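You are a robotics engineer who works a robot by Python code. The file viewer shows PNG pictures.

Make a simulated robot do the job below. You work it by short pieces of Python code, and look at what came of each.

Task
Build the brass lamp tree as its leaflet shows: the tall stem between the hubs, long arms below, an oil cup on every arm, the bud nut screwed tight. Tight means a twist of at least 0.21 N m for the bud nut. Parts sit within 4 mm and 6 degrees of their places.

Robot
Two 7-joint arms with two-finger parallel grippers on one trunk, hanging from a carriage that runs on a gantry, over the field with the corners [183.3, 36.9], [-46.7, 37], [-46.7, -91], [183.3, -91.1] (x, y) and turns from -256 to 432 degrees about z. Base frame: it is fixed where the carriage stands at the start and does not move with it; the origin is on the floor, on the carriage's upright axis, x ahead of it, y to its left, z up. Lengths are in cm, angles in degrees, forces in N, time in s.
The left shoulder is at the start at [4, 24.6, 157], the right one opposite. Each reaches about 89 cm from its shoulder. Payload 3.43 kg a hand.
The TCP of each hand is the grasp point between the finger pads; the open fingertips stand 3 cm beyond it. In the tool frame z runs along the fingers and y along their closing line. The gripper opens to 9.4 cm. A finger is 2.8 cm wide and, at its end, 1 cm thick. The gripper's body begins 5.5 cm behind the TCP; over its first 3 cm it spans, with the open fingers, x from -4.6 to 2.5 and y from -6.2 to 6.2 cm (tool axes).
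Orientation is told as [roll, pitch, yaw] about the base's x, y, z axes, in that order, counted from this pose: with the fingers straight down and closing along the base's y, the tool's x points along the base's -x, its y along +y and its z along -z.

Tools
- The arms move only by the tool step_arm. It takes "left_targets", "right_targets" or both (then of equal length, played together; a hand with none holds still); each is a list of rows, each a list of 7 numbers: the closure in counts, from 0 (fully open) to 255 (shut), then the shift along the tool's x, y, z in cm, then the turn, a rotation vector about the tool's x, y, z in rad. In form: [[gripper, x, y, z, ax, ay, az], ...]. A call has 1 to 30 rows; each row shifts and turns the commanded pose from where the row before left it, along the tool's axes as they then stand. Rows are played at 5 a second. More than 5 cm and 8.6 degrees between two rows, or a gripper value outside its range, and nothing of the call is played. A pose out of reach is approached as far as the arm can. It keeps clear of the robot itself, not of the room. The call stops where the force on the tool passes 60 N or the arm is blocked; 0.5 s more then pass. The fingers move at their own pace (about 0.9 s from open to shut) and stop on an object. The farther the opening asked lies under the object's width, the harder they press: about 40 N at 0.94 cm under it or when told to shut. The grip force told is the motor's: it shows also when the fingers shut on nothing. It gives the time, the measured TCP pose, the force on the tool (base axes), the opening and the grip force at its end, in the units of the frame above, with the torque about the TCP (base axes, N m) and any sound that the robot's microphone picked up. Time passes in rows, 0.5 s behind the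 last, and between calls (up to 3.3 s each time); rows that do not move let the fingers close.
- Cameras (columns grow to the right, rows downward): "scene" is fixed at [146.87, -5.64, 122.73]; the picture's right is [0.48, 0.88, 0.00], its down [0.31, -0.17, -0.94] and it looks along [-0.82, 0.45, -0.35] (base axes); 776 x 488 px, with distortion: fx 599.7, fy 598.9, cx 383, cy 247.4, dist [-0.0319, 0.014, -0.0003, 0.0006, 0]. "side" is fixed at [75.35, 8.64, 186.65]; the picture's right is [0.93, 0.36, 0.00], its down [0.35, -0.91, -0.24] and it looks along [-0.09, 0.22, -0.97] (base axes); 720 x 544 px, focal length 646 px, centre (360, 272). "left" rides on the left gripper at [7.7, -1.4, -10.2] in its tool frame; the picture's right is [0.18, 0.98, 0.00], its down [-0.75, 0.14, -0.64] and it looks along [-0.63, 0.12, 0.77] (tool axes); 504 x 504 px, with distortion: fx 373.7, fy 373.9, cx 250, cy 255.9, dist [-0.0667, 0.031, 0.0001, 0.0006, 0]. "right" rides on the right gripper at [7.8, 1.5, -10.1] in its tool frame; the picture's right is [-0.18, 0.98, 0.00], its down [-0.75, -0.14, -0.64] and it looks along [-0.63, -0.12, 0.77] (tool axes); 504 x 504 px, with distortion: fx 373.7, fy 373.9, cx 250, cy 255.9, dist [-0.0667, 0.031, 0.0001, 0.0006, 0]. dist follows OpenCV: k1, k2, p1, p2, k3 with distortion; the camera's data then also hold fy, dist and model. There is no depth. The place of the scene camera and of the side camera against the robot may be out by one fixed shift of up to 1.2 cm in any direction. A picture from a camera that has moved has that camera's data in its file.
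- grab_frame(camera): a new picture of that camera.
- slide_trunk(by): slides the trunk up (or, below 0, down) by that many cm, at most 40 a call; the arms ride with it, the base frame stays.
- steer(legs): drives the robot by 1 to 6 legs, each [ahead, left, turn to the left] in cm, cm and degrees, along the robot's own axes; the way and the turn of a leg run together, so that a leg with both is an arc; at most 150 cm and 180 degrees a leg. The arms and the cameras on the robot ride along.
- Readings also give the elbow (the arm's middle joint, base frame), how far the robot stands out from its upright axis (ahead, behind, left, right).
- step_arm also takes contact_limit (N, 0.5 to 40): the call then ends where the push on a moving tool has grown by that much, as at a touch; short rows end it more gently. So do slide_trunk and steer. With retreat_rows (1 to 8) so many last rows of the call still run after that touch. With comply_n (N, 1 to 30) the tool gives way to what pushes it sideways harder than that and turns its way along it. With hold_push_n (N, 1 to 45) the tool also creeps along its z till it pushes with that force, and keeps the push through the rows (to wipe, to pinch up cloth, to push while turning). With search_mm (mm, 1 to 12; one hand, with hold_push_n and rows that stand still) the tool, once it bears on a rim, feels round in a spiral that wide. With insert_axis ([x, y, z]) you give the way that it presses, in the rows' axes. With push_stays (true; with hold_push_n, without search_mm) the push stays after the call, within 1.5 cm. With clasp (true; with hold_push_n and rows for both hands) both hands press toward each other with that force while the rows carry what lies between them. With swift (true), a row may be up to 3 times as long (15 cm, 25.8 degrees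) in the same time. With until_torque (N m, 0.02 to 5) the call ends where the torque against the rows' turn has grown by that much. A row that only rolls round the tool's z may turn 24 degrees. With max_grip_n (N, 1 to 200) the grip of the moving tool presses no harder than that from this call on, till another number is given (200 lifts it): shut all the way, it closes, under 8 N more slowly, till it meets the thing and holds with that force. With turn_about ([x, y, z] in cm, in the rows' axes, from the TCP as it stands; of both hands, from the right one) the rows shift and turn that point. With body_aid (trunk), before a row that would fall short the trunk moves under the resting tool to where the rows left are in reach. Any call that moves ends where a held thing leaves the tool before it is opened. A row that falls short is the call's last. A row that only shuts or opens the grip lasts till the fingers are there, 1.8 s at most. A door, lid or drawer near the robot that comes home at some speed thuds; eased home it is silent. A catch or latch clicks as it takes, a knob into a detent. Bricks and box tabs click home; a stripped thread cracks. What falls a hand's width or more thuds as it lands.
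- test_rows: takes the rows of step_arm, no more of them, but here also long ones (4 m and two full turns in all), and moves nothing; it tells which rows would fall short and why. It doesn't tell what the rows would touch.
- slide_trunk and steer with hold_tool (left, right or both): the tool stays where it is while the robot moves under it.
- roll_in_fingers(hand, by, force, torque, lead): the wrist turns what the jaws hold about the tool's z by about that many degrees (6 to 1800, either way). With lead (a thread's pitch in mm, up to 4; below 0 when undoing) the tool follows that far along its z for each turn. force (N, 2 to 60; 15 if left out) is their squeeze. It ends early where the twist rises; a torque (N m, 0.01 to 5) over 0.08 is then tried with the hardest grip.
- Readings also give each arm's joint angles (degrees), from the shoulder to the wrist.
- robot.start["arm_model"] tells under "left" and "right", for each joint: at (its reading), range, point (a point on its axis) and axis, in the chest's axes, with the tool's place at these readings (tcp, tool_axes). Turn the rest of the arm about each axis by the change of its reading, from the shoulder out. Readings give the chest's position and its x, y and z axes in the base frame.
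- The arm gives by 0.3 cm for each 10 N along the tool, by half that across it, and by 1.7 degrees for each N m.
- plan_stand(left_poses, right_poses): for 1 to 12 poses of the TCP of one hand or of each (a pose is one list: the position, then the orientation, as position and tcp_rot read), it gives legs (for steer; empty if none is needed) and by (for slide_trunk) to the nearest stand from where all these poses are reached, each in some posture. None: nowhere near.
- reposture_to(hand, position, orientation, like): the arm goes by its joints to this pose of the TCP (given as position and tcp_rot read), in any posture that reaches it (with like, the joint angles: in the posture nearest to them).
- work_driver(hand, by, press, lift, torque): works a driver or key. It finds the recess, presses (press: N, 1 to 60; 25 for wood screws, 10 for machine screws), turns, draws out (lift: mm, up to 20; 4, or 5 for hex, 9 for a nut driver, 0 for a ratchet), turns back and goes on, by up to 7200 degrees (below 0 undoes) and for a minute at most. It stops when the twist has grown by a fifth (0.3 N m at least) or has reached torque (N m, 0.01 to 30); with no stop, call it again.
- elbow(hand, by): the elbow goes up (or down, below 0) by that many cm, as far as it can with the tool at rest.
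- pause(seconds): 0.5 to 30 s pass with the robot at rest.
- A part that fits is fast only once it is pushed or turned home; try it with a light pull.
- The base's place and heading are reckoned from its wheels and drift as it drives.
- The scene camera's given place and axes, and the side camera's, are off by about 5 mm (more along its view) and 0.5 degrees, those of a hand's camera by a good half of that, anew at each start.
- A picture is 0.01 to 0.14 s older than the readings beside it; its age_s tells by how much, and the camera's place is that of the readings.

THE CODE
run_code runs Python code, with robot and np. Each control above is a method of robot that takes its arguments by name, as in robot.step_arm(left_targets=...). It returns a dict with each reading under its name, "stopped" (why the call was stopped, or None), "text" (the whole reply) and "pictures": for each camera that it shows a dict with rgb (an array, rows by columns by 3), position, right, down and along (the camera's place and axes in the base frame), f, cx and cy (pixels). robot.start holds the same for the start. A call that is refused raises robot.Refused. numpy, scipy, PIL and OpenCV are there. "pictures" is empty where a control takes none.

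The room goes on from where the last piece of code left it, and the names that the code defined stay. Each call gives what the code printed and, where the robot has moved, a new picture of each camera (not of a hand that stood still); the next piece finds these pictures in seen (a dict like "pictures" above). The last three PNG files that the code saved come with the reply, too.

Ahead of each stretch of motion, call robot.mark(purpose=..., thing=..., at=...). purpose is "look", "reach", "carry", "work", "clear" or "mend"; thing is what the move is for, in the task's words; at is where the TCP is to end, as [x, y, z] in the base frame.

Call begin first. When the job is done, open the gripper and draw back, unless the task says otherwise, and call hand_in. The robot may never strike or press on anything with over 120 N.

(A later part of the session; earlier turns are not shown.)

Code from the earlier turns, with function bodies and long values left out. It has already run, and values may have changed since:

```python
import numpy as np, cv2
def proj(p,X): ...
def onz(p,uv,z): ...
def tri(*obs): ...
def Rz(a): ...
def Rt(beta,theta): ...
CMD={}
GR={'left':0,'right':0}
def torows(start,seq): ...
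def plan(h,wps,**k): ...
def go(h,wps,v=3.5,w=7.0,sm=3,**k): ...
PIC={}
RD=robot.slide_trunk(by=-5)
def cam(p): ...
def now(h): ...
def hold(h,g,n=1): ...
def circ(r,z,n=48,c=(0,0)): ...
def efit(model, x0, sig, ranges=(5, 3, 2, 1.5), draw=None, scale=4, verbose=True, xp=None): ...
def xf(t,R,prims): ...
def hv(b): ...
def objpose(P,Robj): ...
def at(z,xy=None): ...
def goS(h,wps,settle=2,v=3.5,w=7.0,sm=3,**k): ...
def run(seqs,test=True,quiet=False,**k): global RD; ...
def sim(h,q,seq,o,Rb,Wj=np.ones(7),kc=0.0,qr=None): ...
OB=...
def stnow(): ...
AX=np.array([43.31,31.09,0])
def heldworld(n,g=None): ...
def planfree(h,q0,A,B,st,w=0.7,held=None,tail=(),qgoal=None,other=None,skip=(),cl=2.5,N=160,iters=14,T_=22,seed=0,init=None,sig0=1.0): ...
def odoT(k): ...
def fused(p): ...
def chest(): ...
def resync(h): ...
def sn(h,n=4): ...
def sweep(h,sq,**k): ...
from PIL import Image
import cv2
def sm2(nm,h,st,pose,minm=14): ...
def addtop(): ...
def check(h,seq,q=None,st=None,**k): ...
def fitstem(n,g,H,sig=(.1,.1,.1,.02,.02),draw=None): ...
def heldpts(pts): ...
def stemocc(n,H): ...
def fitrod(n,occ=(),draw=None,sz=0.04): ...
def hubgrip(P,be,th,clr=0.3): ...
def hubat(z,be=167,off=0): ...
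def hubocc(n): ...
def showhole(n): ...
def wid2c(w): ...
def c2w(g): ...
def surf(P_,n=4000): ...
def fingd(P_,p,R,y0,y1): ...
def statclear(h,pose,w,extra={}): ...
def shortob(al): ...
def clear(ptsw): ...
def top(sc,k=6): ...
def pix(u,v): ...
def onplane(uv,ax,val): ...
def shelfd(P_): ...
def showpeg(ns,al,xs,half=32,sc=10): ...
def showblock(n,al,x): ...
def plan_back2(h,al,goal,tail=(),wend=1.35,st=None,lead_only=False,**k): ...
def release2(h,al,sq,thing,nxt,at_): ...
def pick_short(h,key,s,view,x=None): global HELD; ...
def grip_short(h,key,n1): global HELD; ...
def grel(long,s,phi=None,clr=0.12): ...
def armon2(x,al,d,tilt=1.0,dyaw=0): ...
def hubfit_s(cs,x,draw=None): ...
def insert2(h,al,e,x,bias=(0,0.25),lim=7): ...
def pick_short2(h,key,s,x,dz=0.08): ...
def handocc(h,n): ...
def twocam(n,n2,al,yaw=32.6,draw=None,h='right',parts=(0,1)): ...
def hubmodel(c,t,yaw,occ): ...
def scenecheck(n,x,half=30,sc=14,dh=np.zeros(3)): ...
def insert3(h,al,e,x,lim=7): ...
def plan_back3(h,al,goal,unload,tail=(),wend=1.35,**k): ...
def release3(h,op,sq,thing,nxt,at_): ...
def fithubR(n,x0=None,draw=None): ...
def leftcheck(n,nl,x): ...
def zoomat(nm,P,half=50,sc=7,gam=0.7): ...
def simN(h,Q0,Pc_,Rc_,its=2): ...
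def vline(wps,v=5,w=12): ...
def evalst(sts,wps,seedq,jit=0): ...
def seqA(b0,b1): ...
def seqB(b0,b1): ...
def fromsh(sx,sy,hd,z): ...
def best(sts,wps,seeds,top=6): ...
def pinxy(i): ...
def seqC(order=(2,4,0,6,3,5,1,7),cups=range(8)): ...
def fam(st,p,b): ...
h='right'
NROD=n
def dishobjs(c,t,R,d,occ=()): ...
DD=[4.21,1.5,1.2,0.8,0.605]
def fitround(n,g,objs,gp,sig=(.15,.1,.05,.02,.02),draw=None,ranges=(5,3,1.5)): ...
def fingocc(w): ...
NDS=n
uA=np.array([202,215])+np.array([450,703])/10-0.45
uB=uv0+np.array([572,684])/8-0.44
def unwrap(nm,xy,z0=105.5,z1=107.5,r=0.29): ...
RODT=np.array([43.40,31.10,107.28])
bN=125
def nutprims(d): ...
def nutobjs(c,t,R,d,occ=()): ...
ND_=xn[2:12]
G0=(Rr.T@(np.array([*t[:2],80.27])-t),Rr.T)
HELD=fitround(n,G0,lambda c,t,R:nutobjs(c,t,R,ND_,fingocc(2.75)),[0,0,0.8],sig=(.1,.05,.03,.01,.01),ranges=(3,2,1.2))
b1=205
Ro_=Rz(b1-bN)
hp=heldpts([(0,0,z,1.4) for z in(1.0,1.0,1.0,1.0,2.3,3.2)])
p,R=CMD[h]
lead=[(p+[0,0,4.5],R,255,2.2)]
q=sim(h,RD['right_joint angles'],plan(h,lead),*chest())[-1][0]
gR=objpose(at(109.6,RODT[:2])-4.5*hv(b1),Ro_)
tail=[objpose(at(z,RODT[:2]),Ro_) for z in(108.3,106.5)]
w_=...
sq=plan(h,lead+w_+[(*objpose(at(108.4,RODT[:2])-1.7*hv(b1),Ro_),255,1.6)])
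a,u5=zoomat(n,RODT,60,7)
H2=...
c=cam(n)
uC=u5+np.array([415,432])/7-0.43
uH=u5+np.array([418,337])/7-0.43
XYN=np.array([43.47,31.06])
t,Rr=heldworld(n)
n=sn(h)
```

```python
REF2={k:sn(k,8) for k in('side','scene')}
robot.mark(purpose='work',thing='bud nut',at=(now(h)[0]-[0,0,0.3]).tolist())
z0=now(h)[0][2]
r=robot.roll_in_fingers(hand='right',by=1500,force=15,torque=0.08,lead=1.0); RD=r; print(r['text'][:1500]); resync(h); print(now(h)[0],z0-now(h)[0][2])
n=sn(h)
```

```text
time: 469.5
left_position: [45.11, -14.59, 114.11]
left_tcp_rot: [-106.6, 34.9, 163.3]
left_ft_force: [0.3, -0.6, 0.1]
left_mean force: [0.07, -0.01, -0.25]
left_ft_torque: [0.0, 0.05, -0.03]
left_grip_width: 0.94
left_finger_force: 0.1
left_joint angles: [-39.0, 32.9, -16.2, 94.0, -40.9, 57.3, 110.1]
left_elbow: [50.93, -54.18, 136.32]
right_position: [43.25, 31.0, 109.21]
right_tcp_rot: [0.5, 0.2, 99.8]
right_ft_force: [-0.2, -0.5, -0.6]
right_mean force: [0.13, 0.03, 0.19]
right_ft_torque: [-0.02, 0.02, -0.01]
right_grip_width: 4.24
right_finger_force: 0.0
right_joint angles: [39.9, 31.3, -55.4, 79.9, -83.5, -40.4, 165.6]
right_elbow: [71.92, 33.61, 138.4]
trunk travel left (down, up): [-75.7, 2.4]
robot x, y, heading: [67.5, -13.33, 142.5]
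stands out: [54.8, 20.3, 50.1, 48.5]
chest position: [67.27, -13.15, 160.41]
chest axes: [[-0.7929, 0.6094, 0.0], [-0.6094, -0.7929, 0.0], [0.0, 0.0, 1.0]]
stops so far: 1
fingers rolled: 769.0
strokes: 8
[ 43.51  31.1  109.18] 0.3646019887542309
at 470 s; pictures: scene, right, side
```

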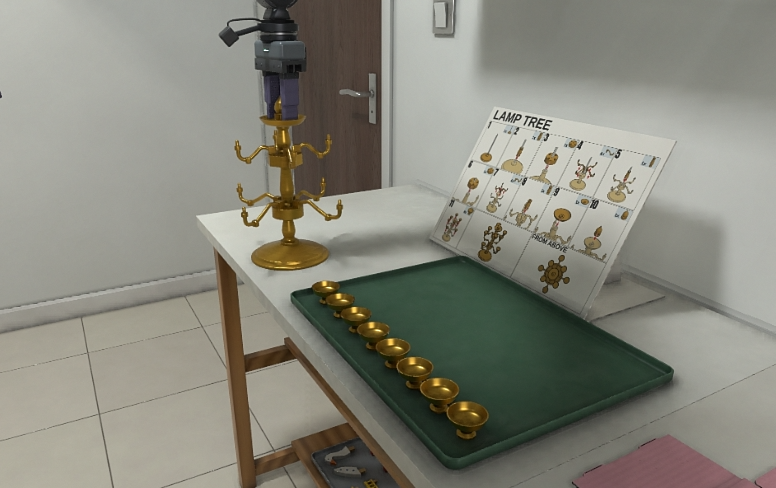

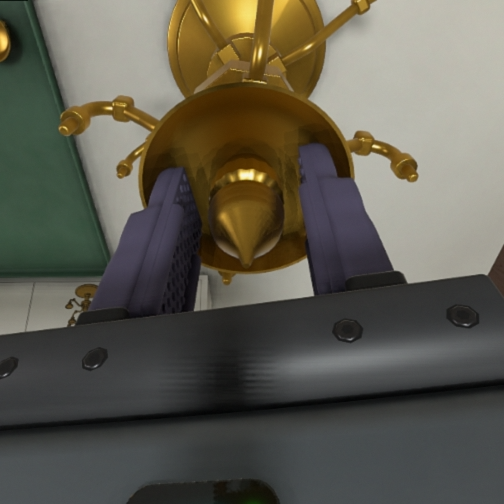

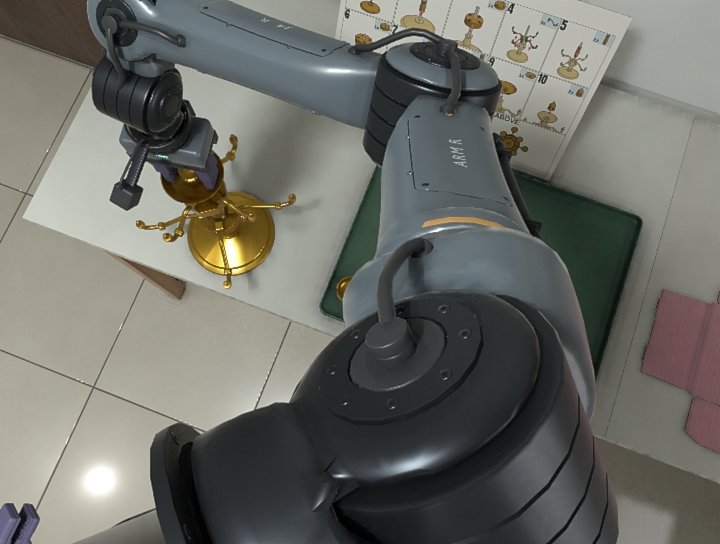

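```python
print(r['stopped'], [k for k in r.keys()])
GR[h]=wid2c(4.24)
c=cam(n); t,Rr=fused(PIC[n]); fo=xf(t,Rr,fingocc(4.24))
def nutdish(n,w,draw=None):
    c=cam(n); t,Rr=fused(PIC[n]); fo=xf(t,Rr,fingocc(w))
    def m(x):
        return nutobjs(c,np.r_[x[:2],x[2]+0.8+x[3]],np.eye(3),ND_,fo)+dishobjs(c,x[:3],np.eye(3),DD,fo+xf(np.r_[x[:2],x[2]+0.8+x[3]],np.eye(3),nutprims(ND_)))[:1]
    return efit(m,[43.47,31.06,105.1,0.1],[.2,.2,.15,.2],ranges=(4,2,1.2),draw=draw)
x=nutdish(n,4.24,'b.png')
N2={k:sn(k,8) for k in('side','scene')}; rows=[]
for k in('side','scene'):
    a,_=zoomat(REF2[k],[43.4,31.1,96],90,4); b,_=zoomat(N2[k],[43.4,31.1,96],90,4); rows.append(np.clip(128+2*(b.astype(int)-a),0,255).astype(np.uint8))
Image.fromarray(np.hstack(rows)).save('a.png')
```

```text
None ['stopped', 'text', 'time', 'left_position', 'left_tcp_rot', 'left_ft_force', 'left_mean force', 'left_ft_torque', 'left_grip_width', 'left_finger_force', 'left_joint angles', 'left_elbow', 'right_position', 'right_tcp_rot', 'right_ft_force', 'right_mean force', 'right_ft_torque', 'right_grip_width', 'right_finger_force', 'right_joint angles', 'right_elbow', 'trunk travel left (down, up)', 'robot x, y, heading', 'stands out', 'chest position', 'chest axes', 'stops so far', 'fingers rolled', 'strokes', 'pictures']
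fit n 346 rms 0.29 x [43.488, 31.219, 104.992, 0.052] sd [0.002, 0.004, 0.007, 0.008]
at 470 s; pictures: b.png, a.png
```

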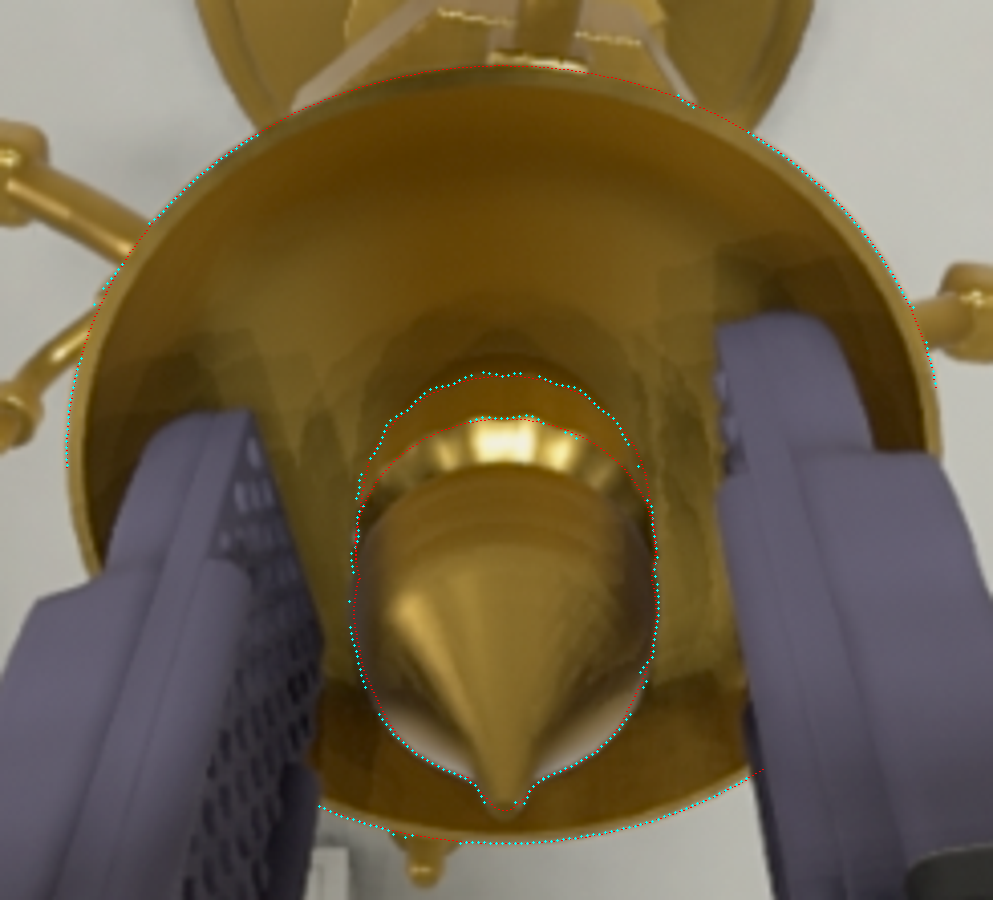

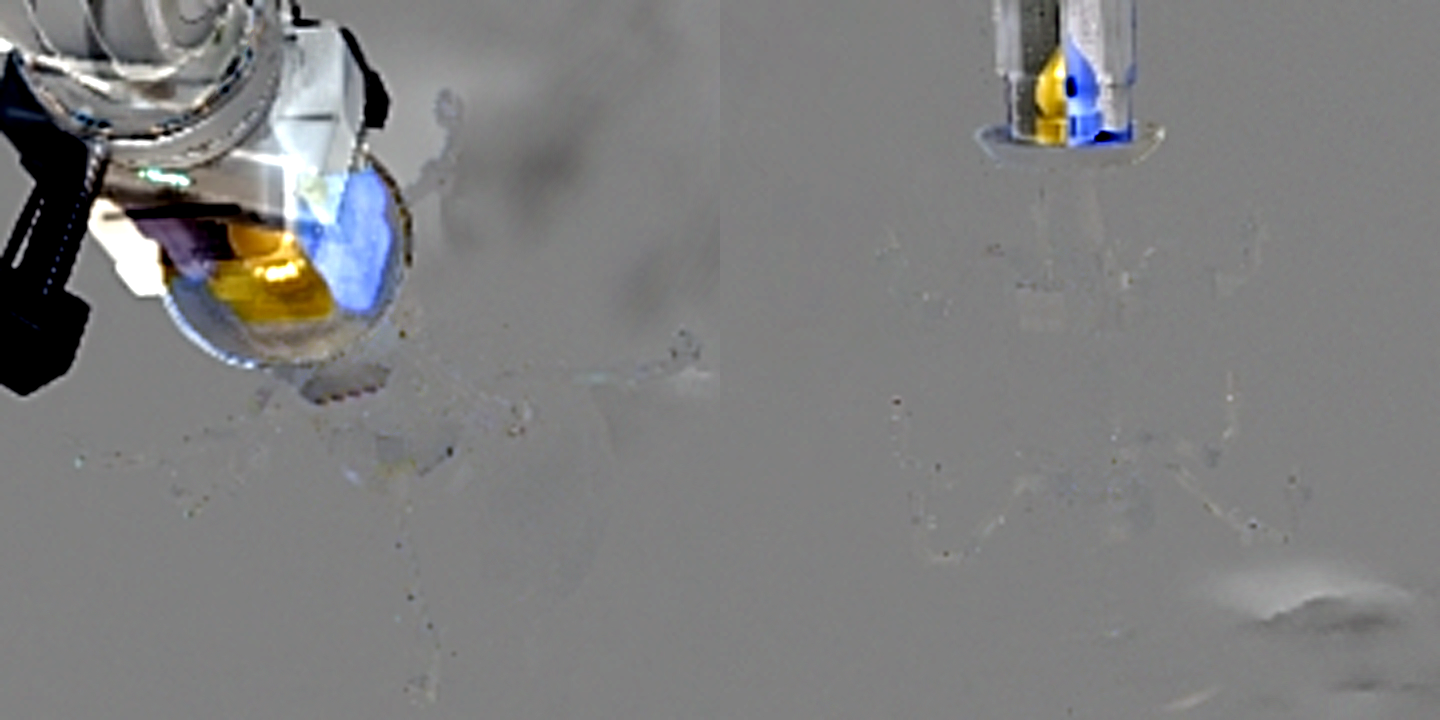

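```python
resync(h); p,R=CMD[h]; hd=np.degrees(np.arctan2(R[1,0],R[0,0])); print(hd)
pc=np.array([43.48,31.1,109.2])
def rollseq(p,h0,h1,g,step=20,dz=0):
    n=int(np.ceil(abs(h1-h0)/step)); return [(p+[0,0,dz*k/n],Rt(h0+(h1-h0)*k/n,0),g) for k in range(1,n+1)]
sq=rollseq(pc,hd,hd+290,GR[h])
S=sim(h,RD['right_joint angles'],sq,*chest())
for s in S[::2]: print(s[0].round(0),round(s[1],2),s[2][3].round(0))
sm2('m',h,stnow(),(pc,Rt(200,0)),minm=5)
print(robot.test_rows(right_targets=torows(CMD[h],sq))['text'])
```

```text
-80.29771735869022
[ 42.  32. -58.  80. -83. -39. 148.] 0.0 [ 72.  34. 139.]
[ 44.  33. -62.  81. -81. -37. 110.] 0.0 [ 72.  35. 140.]
[ 46.  34. -67.  81. -79. -34.  73.] 0.0 [ 71.  35. 141.]
[ 50.  34. -73.  82. -77. -31.  36.] 0.0 [ 71.  36. 142.]
[ 54.  35. -79.  83. -74. -27.  -1.] 0.0 [ 70.  37. 143.]
[ 58.  35. -85.  83. -71. -24. -37.] 0.0 [ 70.  38. 145.]
[ 62.  35. -92.  84. -68. -21. -73.] 0.0 [ 69.  38. 146.]
[  66.   35.  -99.   85.  -65.  -17. -109.] 0.0 [ 68.  39. 148.]
m [79, 31, -120, 87, -54, -8, -91] m27 s14 | [56, 35, -82, 83, -73, -25, -106] m11 s15 | [8, 3, -17, 90, 40, -98, 99] m17 s20 | [5, -1, -3, 92, -8, -97, 134] m18 s20
every row is in reach
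at 470 s; pictures: scene, side
```

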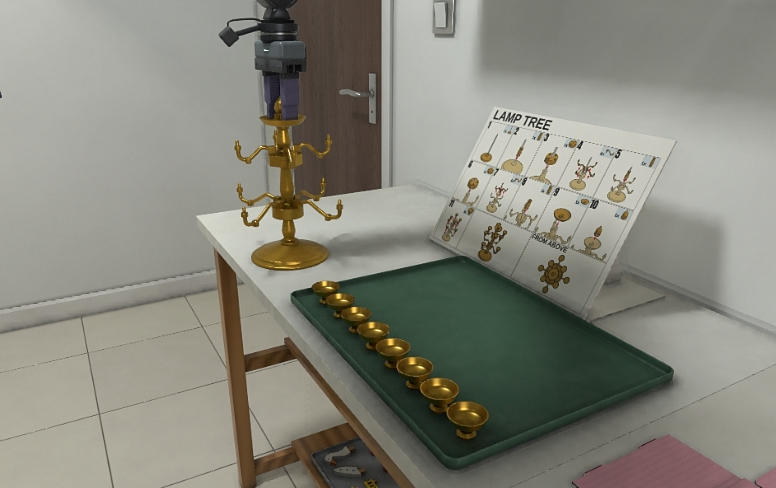

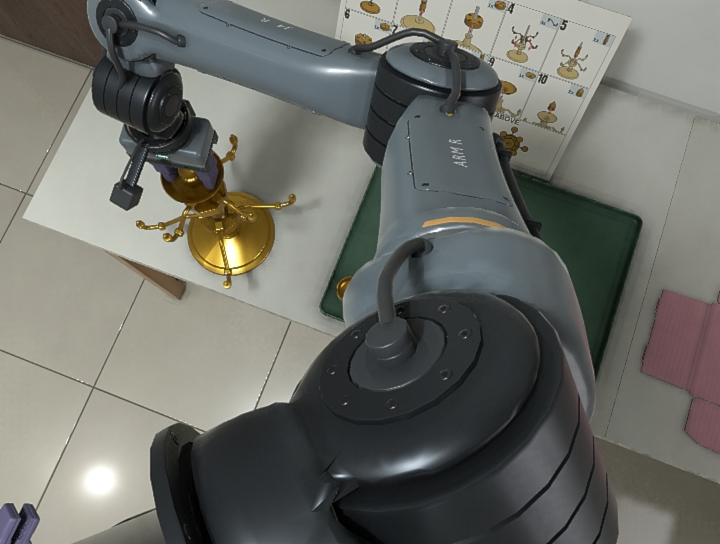

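```python
robot.mark(purpose='work',thing='bud nut',at=pc.tolist())
g=GR[h]; CMD[h]=now(h)
sq=[(pc,Rt(hd+6,0),g)]+rollseq(pc,hd+6,220,g,step=21)
r=run({h:sq+sq[-1:]*2})
n=sn(h); x=nutdish(n,4.24); print(now(h)[0])
```

```text
t 473.4 chest z 160.3 
  ! stops so far: 1
  right [ 43.42  31.17 109.27] err [-0.06  0.07  0.07] [0.18 0.06 0.03] F [-0.04, 0.09, 0.45] T [-0.01, -0.03, 0.01] w 4.24 0.0 
    q [81.2, 29.8, -123.9, 88.0, -51.5, -6.6, -109.3] elb [63.98, 38.71, 154.15]
fit n 414 rms 0.25 x [43.519, 31.173, 105.094, 0.047] sd [0.003, 0.002, 0.006, 0.008]
[ 43.42  31.17 109.27]
at 473 s; pictures: scene, right, side
```

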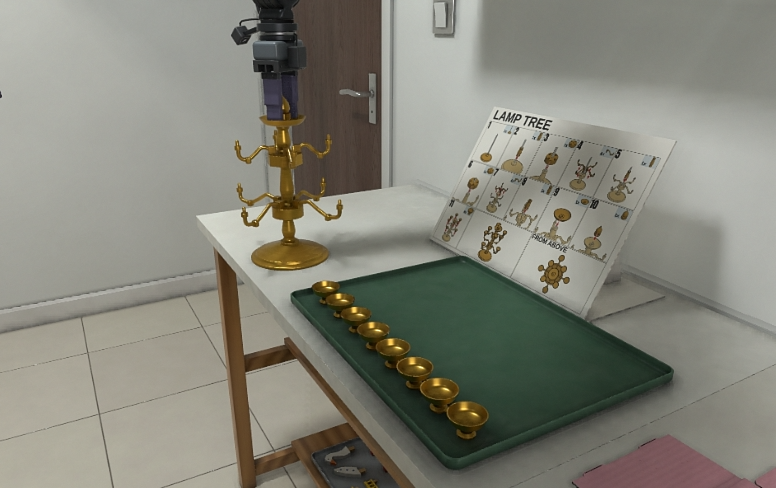

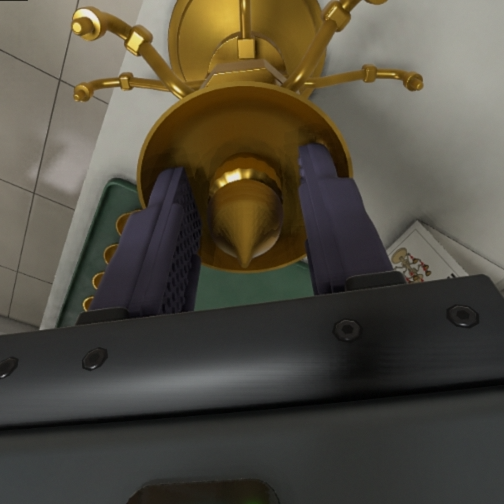

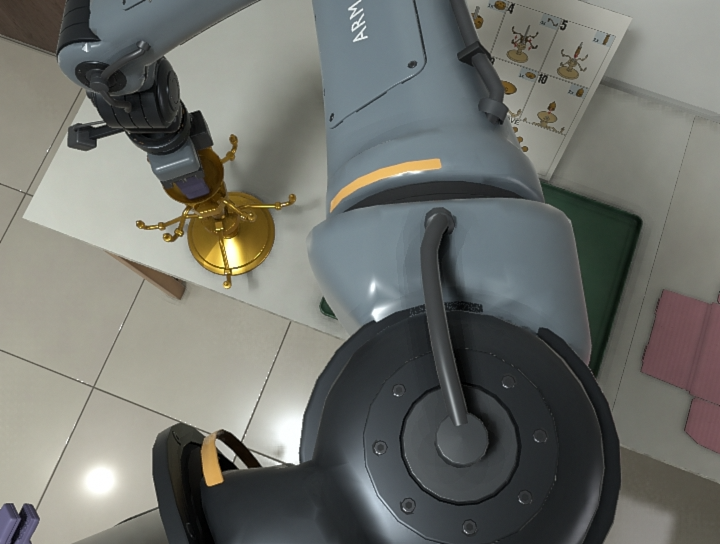

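```python
resync(h); pc=np.array([43.51,31.16,109.25])
r=run({h:[(pc,Rt(220,0),GR[h]),(pc,Rt(220,0),255)]+[(pc,Rt(220,0),255)]*5}); CMD[h]=(pc,Rt(220,0))
def heading(h): R=now(h)[1]; return np.degrees(np.arctan2(R[1,0],R[0,0]))%360
r=run({h:rollseq(pc,220,40,255,step=6,dz=-0.05)},until_torque=0.1); print(heading(h)); print(r['text'][-400:])
```

```text
t 475.3 chest z 160.3 
  ! stops so far: 1
  right [ 43.44  31.07 109.22] err [-0.07 -0.09 -0.03] [-0.32 -0.07  0.03] F [-0.15, -0.02, 0.29] T [-0.01, 0.0, 0.01] w 2.71 40.0 
    q [81.1, 29.8, -123.8, 87.9, -51.5, -6.1, -109.4] elb [64.18, 38.61, 153.84]
t 481.7 chest z 160.34 
  ! stops so far: 1
  right [ 43.44  31.12 109.19] err [-0.07 -0.04 -0.01] [ 0.02  0.13 -0.09] F [-1.7, 3.8, 0.6] T [0.13, 0.24, 0.01] w 2.71 40.1 
    q [59.4, 35.5, -88.4, 83.9, -70.0, -22.5, 56.5] elb [69.36, 37.93, 145.54]
39.90590527272135
4, 83.9, -70.0, -22.5, 56.5]
right_elbow: [69.36, 37.93, 145.54]
right joints allow a turn about the tool's z of: [120.0, -250.0]
trunk travel left (down, up): [-75.7, 2.4]
robot x, y, heading: [67.5, -13.33, 142.5]
stands out: [54.3, 20.4, 50.1, 48.9]
chest position: [67.21, -13.1, 160.34]
chest axes: [[-0.7928, 0.6095, 0.0002], [-0.6095, -0.7928, -0.0001], [0.0001, -0.0002, 1.0]]
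stops so far: 1
at 482 s; pictures: scene, right, side
```

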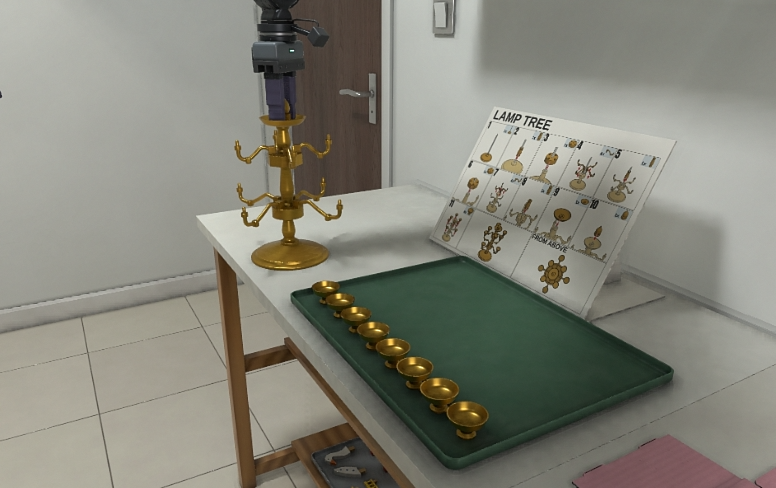

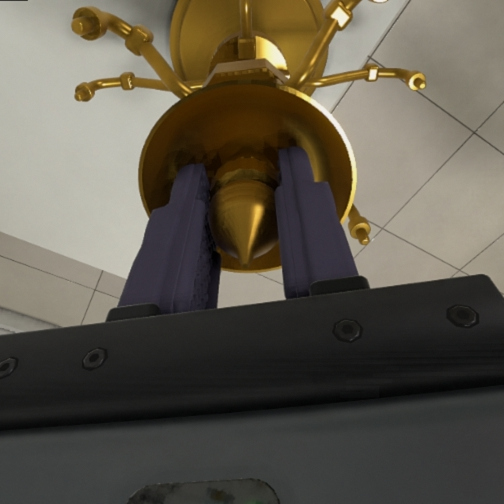

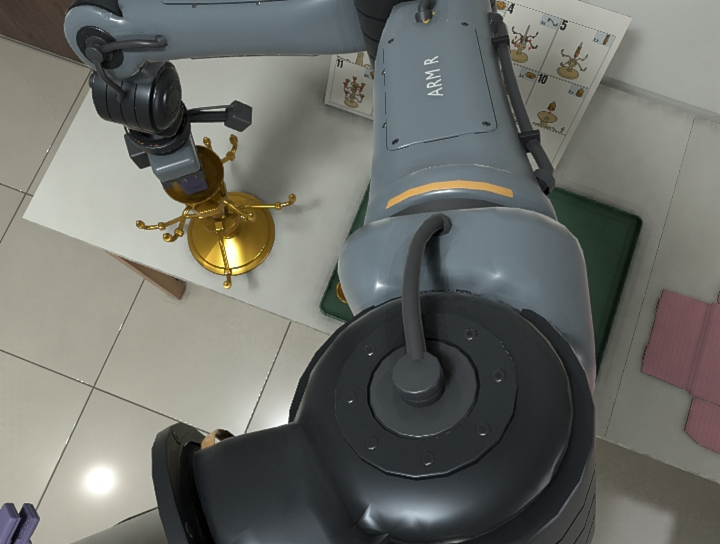

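```python
p=CMD[h][0]+np.array([-0.03,0.07,0])
r=run({h:rollseq(p,40,-44,255,step=6,dz=-0.023)},until_torque=0.1); print(heading(h))
```

```text
t 485.3 chest z 160.45 
  ! stops so far: 1
  right [ 43.47  31.14 109.19] err [ 0.04 -0.06  0.02] [-0.05 -0.1   0.27] F [-1.4, 2.6, -0.2] T [-0.01, 0.24, 0.03] w 2.71 40.4 
    q [53.0, 34.9, -78.0, 82.3, -74.7, -27.7, 136.5] elb [70.01, 36.64, 143.41]
316.2665693641516
at 485 s; pictures: scene, right, side
```

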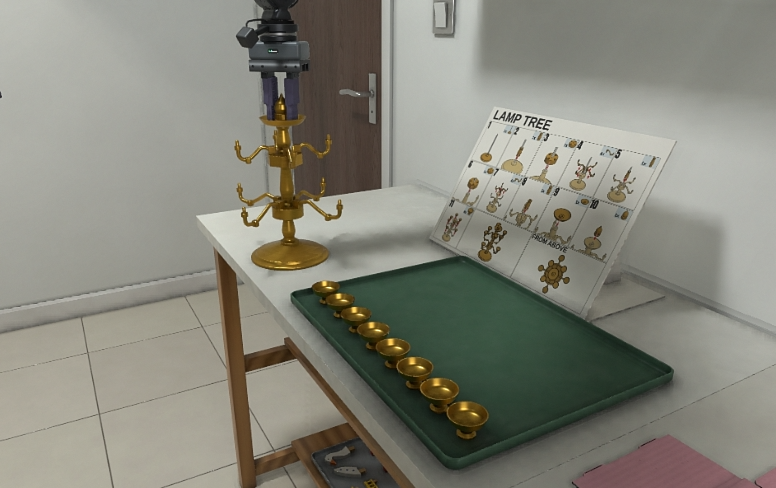

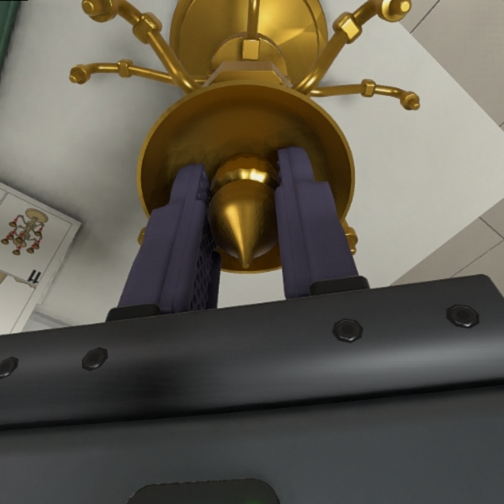

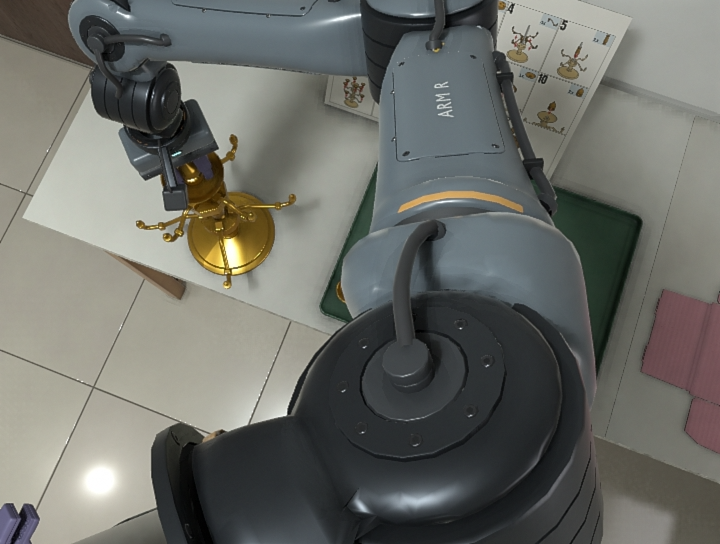

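```python
n=sn(h); ks_=[k for k in PIC if k[0]=='r'][-7:]; print(ks_)
for k,w in zip(ks_[-4:],(2.7,4.24,4.24,2.7)): print(k,fused(PIC[k])[0]); nutdish(k,w)
ns2=sn('scene',8); ims=[]
for k in(REF2['scene'],N2['scene'],ns2):
    a,_=zoomat(k,at(108),24,12); ims.append(a)
Image.fromarray(np.hstack(ims)).save('a.png')
```

```text
['r215', 'r216', 'r217', 'r218', 'r221', 'r224', 'r225']
r218 [ 43.48  31.1  109.54]
fit n 363 rms 0.22 x [43.439, 31.074, 105.047, 0.4] sd [0.002, 0.002, 0.007, 0.01]
r221 [ 43.5   31.11 109.17]
fit n 346 rms 0.29 x [43.484, 31.226, 104.99, 0.052] sd [0.002, 0.004, 0.007, 0.008]
r224 [ 43.42  31.18 109.27]
fit n 414 rms 0.25 x [43.515, 31.18, 105.094, 0.047] sd [0.003, 0.002, 0.006, 0.008]
r225 [ 43.47  31.14 109.19]
fit n 339 rms 0.22 x [43.481, 31.171, 105.108, 0.055] sd [0.002, 0.003, 0.006, 0.01]
at 485 s; pictures: a.png
```

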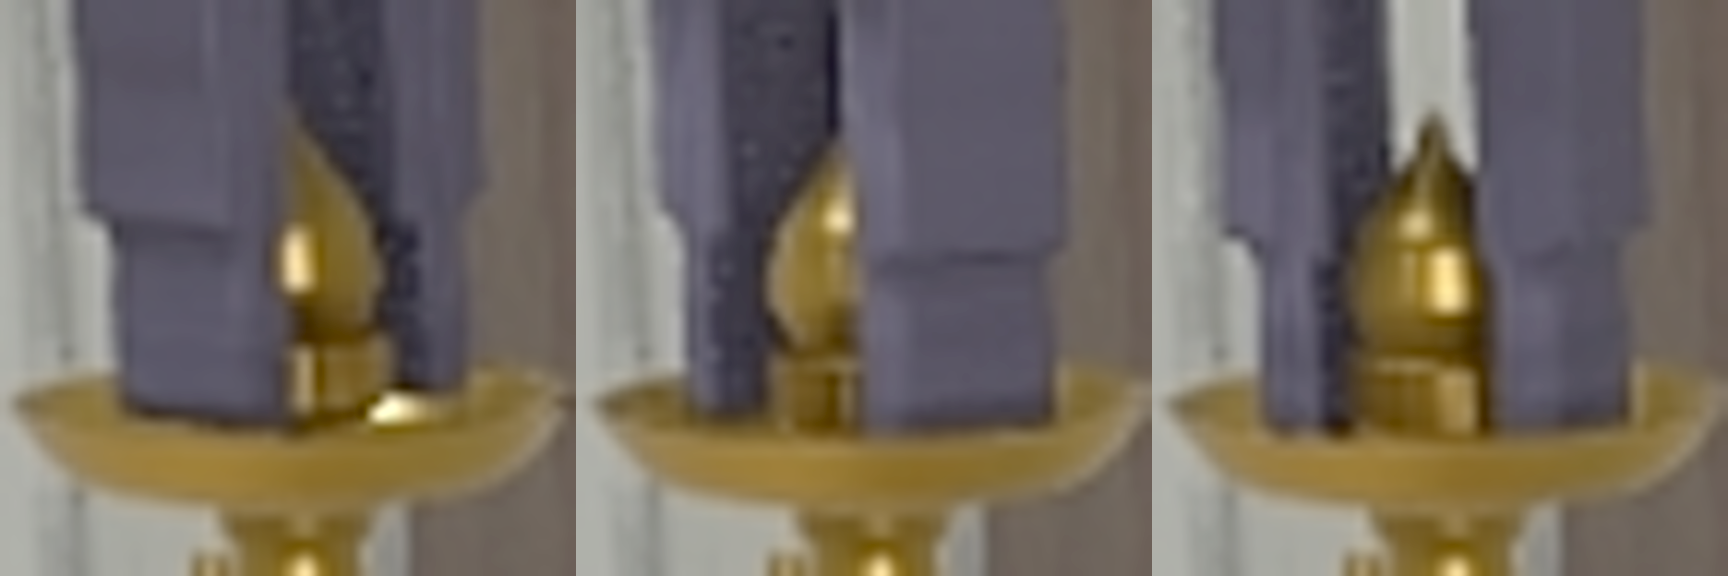

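```python
def stroke_back(to=222,pc=None):
    hd=heading(h); hd=hd-360 if hd>260 else hd
    p=CMD[h][0].copy(); g=wid2c(3.7)
    run({h:hold(h,g,1)},quiet=True); CMD[h]=(p,Rt(hd,0))
    sq=[(pc,Rt(hd+6,0),g)]+rollseq(pc,hd+6,to,g,step=21)
    run({h:sq+sq[-1:]*1},quiet=True); resync(h)
    return run({h:[(pc,Rt(to,0),g)]+[(pc,Rt(to,0),255)]*6})
pc=np.array([43.48,31.17,109.2])
r=stroke_back(222,pc); CMD[h]=(pc,Rt(222,0)); NA=sn(h); nutdish(NA,2.7); SA=sn('scene',8)
r=run({h:rollseq(pc,222,42,255,step=6,dz=-0.05)},until_torque=0.1); print(heading(h)); NB=sn(h); nutdish(NB,2.7); SB=sn('scene',8)
```

```text
t 492.1 chest z 160.43 
  ! stops so far: 1
  right [ 43.51  31.14 109.25] err [ 0.03 -0.03  0.05] [-0.07 -0.22 -0.11] F [1.18, -0.96, 0.49] T [0.21, -0.21, 0.02] w 2.65 40.0 
    q [82.0, 29.1, -125.6, 87.9, -50.5, -5.5, -110.4] elb [63.58, 38.61, 154.24]
fit n 358 rms 0.22 x [43.563, 31.145, 105.107, -0.032] sd [0.003, 0.002, 0.007, 0.009]
t 498.5 chest z 160.6 
  ! stops so far: 1
  right [ 43.38  31.19 109.19] err [-0.1   0.02  0.04] [-0.08  0.2  -0.04] F [-0.6, -3.1, 0.8] T [-0.11, 0.2, 0.02] w 2.65 40.2 
    q [59.8, 35.4, -89.4, 83.5, -69.1, -22.0, 54.3] elb [69.44, 37.8, 145.61]
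41.96131514122071
fit n 257 rms 0.23 x [43.395, 31.155, 105.087, -0.027] sd [0.005, 0.003, 0.007, 0.01]
at 498 s; pictures: scene, right, side
```

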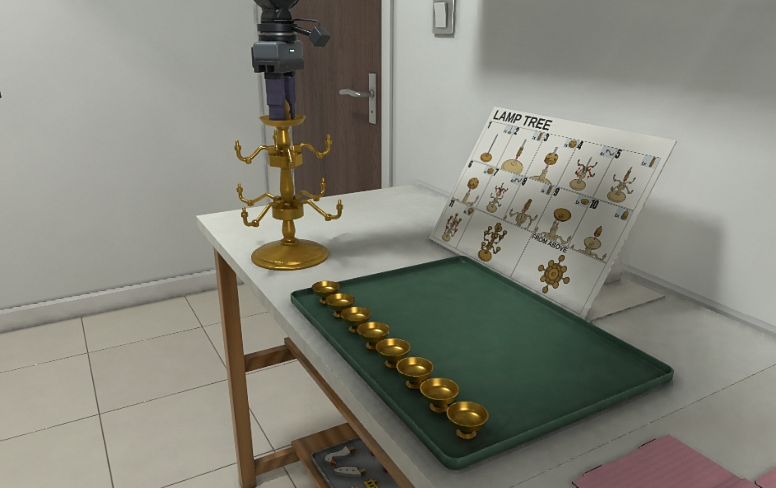

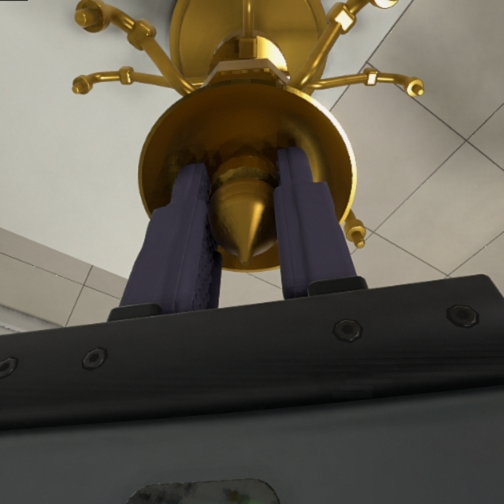

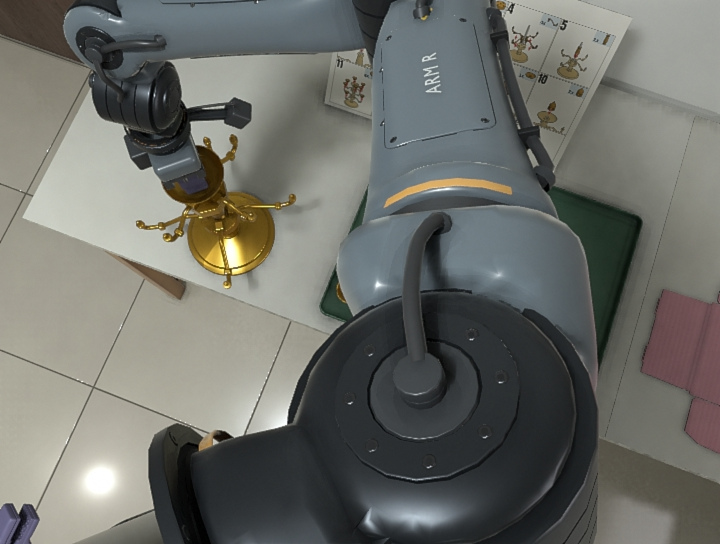

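```python
p=CMD[h][0]+np.array([0,-0.04,0])
r=run({h:rollseq(p,42,-48,255,step=6,dz=-0.025)},until_torque=0.1); print(heading(h)); NC=sn(h); nutdish(NC,2.7)
```

```text
t 501.8 chest z 160.54 
  ! stops so far: 1
  right [ 43.42  31.12 109.19] err [ 0.02 -0.02  0.04] [ 0.05 -0.06 -0.34] F [0.6, 1.8, 0.2] T [0.02, 0.19, 0.01] w 2.65 40.2 
    q [53.0, 34.8, -78.0, 82.2, -74.6, -27.8, 141.1] elb [70.45, 36.72, 143.3]
311.65589820310635
fit n 340 rms 0.21 x [43.452, 31.142, 105.107, -0.016] sd [0.002, 0.003, 0.006, 0.009]
at 502 s; pictures: scene, right, side
```

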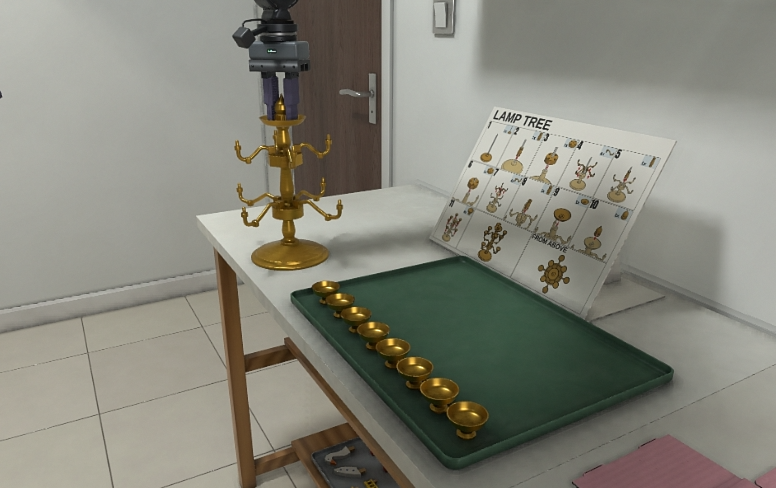

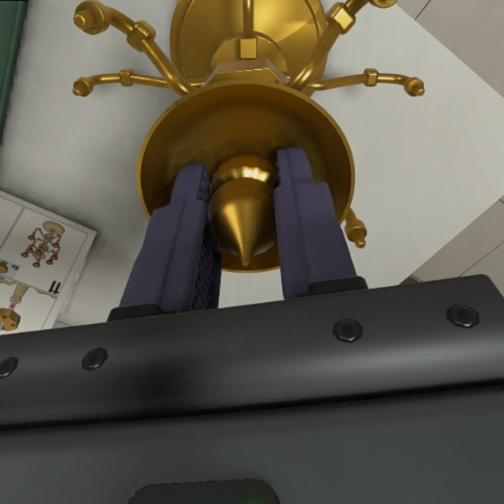

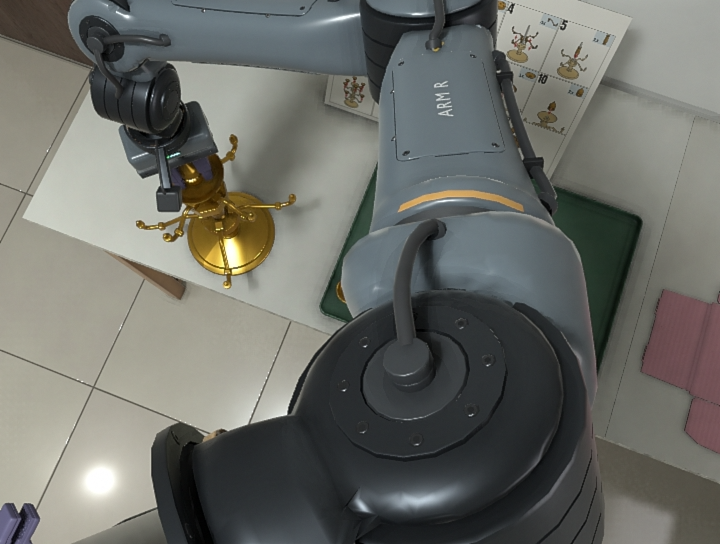

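```python
pc=np.array([43.48,31.15,109.1])
r=stroke_back(222,pc); CMD[h]=(pc,Rt(222,0)); NA=sn(h); nutdish(NA,2.7)
r=run({h:rollseq(pc,222,42,255,step=6,dz=-0.05)},until_torque=0.1); print(heading(h))
if not r['stopped']:
    r=run({h:rollseq(CMD[h][0],42,-48,255,step=6,dz=-0.025)},until_torque=0.1); print(heading(h))
NC=sn(h); nutdish(NC,2.7)
```

```text
t 507.9 chest z 160.39 
  ! stops so far: 1
  right [ 43.4   31.14 109.18] err [-0.08 -0.01  0.08] [ 0.06  0.2  -0.14] F [1.4, -2.23, 0.61] T [0.12, 0.05, 0.0] w 2.76 39.9 
    q [80.7, 29.9, -123.4, 87.7, -51.5, -6.8, -111.5] elb [64.04, 38.95, 153.7]
fit n 362 rms 0.22 x [43.455, 31.17, 105.17, -0.097] sd [0.002, 0.002, 0.007, 0.009]
t 513.5 chest z 160.39 
  ! stops so far: 1 
  ! stopped in row 21 (right hand): the torque grew by the amount asked; the commanded pose is now the measured one
  right [ 43.39  31.12 109.14] err [0. 0. 0.] [0. 0. 0.] F [0.7, -0.9, 0.0] T [0.01, 0.37, -0.04] w 2.76 39.7 
    q [64.7, 34.9, -96.9, 84.3, -66.1, -18.1, -2.1] elb [68.17, 38.5, 147.53]
101.33655950930829
fit n 285 rms 0.23 x [43.425, 31.049, 105.161, -0.139] sd [0.002, 0.004, 0.007, 0.01]
at 513 s; pictures: scene, right, side
```

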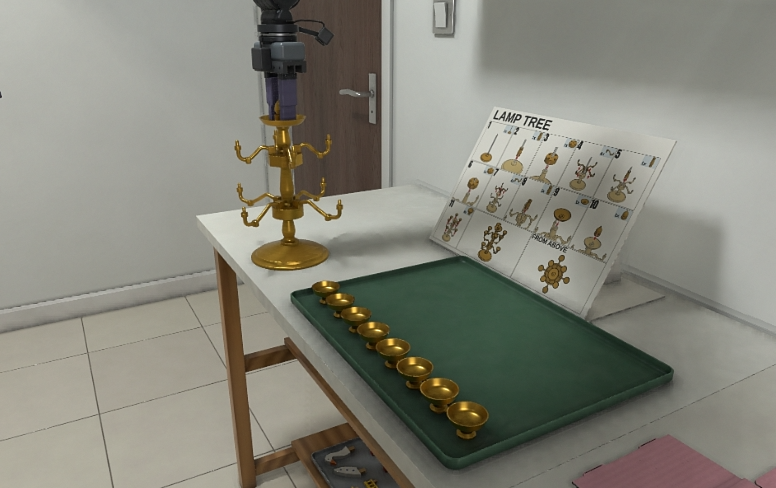

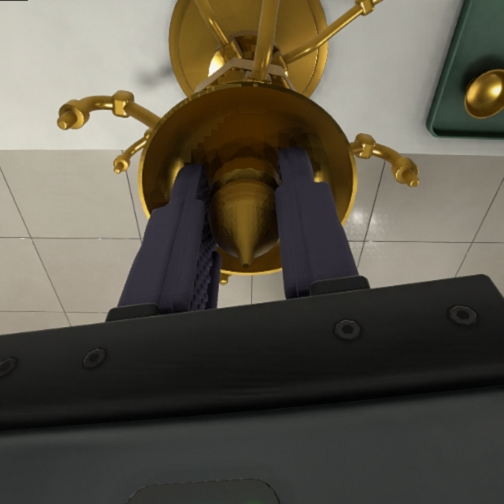

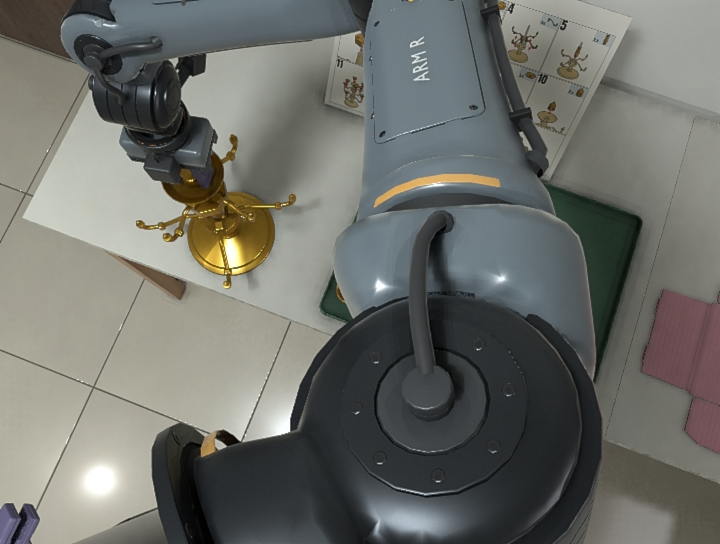

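```python
R3={k:sn(k,6) for k in('side','scene')}
hd=heading(h); p=CMD[h][0]+np.array([0.01,-0.01,0]); sq=rollseq(p,hd,hd-18,255,step=1.5)
r=run({h:sq+sq[-1:]*3},until_torque=0.33); print(hd,heading(h)); print([l for l in r['text'].split('\n') if 'right' in l and('torque' in l or 'force' in l) or 'sound' in l])
def lampdiff(A_,sc=4):
    B_={k:sn(k,6) for k in A_}; rows=[]
    for k in A_:
        a,_=zoomat(A_[k],[43.4,31.1,96],90,sc); b,_=zoomat(B_[k],[43.4,31.1,96],90,sc); rows.append(np.clip(128+2*(b.astype(int)-a),0,255).astype(np.uint8))
    Image.fromarray(np.hstack(rows)).save('a.png'); return B_
R4=lampdiff(REF2)
```

```text
t 517.1 chest z 160.38 
  ! stops so far: 1
  right [ 43.42  31.15 109.13] err [ 0.03  0.04 -0.01] [ 0.06 -0.07  0.4 ] F [-0.59, 0.64, -0.43] T [0.11, -0.07, 0.06] w 2.76 40.5 
    q [62.5, 35.1, -93.4, 84.0, -67.9, -20.1, 14.3] elb [68.64, 38.02, 146.67]
101.33655950930829 83.73242332529873
['right_ft_force: [-1.6, 1.6, -3.8]', 'right_mean force: [-0.59, 0.64, -0.43]', 'right_ft_torque: [0.11, -0.07, 0.06]', 'right_finger_force: 40.5']
at 517 s; pictures: scene, right, side, a.png
```

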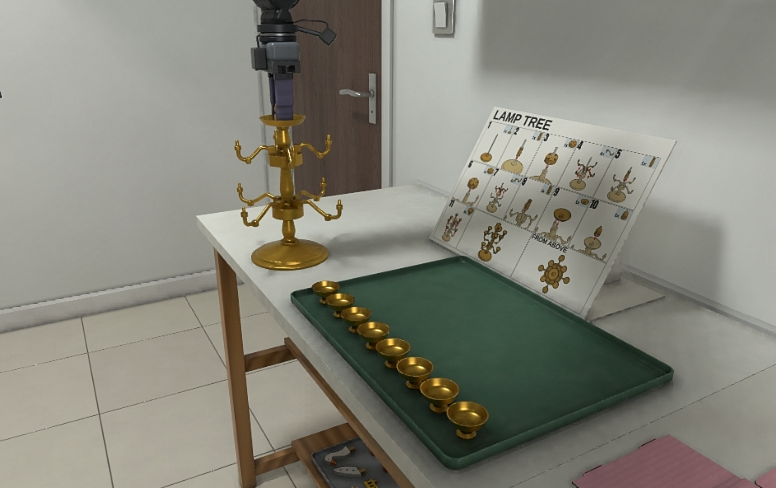

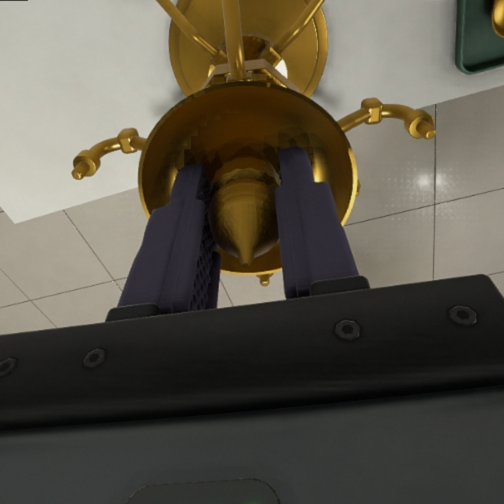

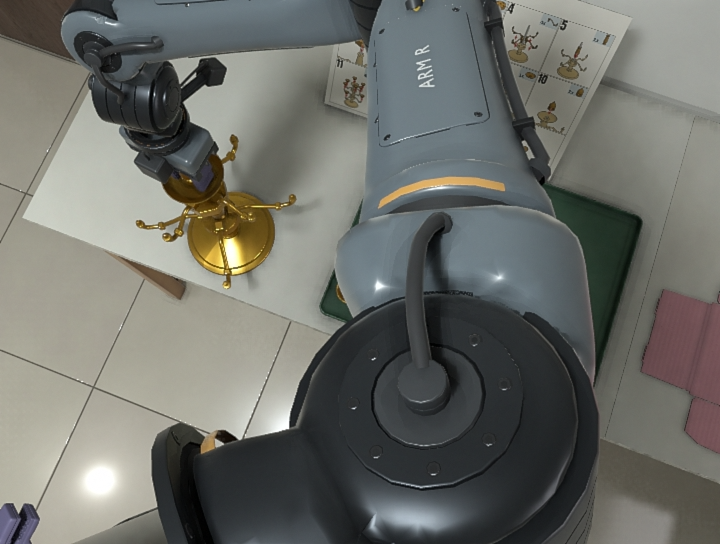

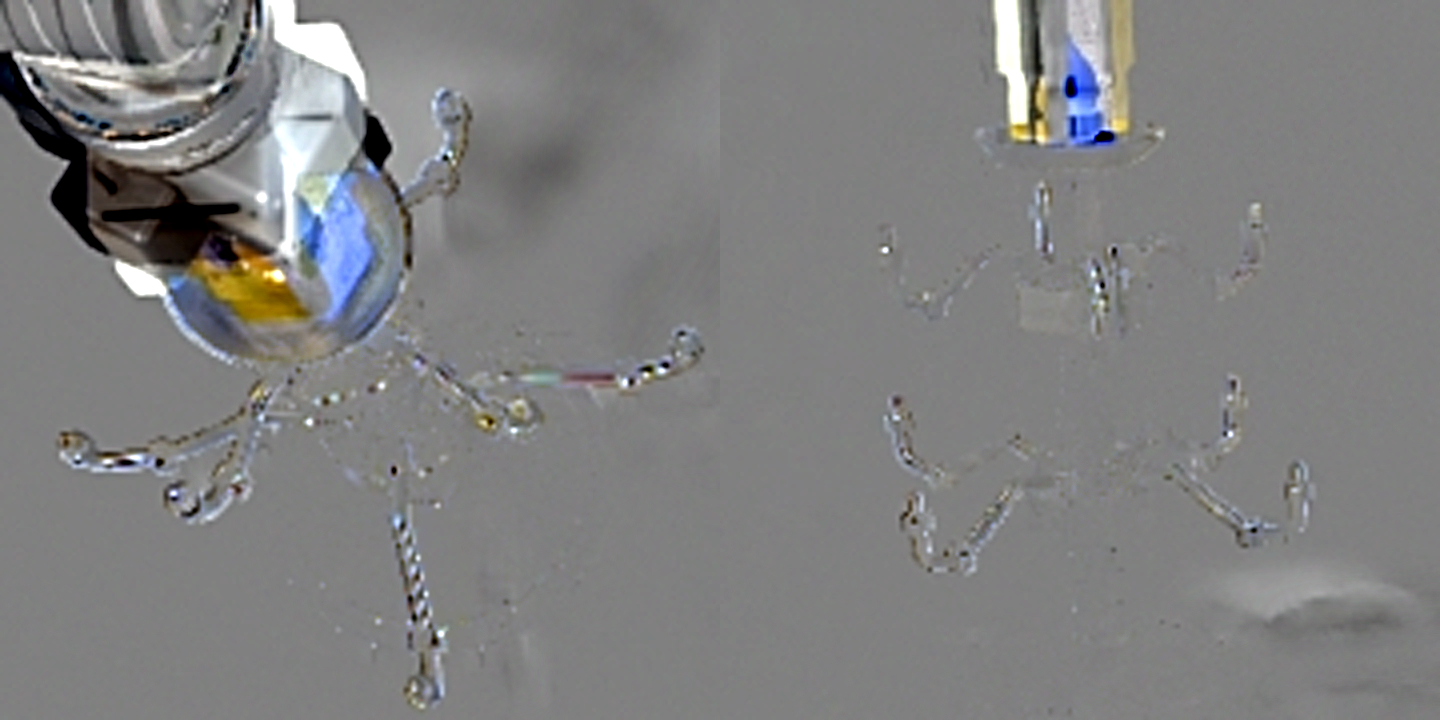

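```python
T_=[robot.grab_frame(camera='right')['right_ft_torque'] for _ in range(8)]; print(np.mean(T_,0),np.std(T_,0))
def lampmove(kA,kB,pts=None):
    # yaw and shift of the lamp between two side pictures, from the arm ends
    cA=cam(kA); A_=PIC[kA]['rgb'].astype(np.float32); B_=PIC[kB]['rgb'].astype(np.float32); f=lambda I:cv2.GaussianBlur(I[...,0]-I[...,2],(0,0),0.8)
    A_,B_=f(A_),f(B_); M=[];b=[]
    for i in (pts or (0,1,4,5,6,7)):
        P=np.r_[pinxy(i),(91.8 if i%2==0 else 101.8)]; u=proj(cA,P).astype(np.float32)
        p1,stt,_=cv2.calcOpticalFlowPyrLK(np.clip(A_*2,0,255).astype(np.uint8),np.clip(B_*2,0,255).astype(np.uint8),u[None,None],None,winSize=(15,15),maxLevel=1)
        d=p1[0,0]-u; tg=np.cross([0,0,1.],P-np.r_[AX[:2],P[2]])*np.pi/180
        M.append(np.stack([proj(cA,P+tg)-u,proj(cA,P+[1,0,0])-u,proj(cA,P+[0,1,0])-u],1)); b.append(d)
    M=np.vstack(M); b=np.concatenate(b); s=np.linalg.lstsq(M,b,rcond=None)[0]; print('yaw %.2f deg, shift %.2f %.2f, resid %.2f px'%(*s,np.std(M@s-b))); return s
lampmove(REF2['side'],R3['side']); lampmove(R3['side'],R4['side']);
```

```text
Traceback (most recent call last):
  File "code248", line 1, in <module>
    T_=[robot.grab_frame(camera='right')['right_ft_torque'] for _ in range(8)]; print(np.mean(T_,0),np.std(T_,0))
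        ~~~~~~~~~~~~~~~~~~~~~~~~~~~~~~~~^^^^^^^^^^^^^^^^^^^
KeyError: 'right_ft_torque'
at 517 s; pictures: none, as the robot has not moved
```

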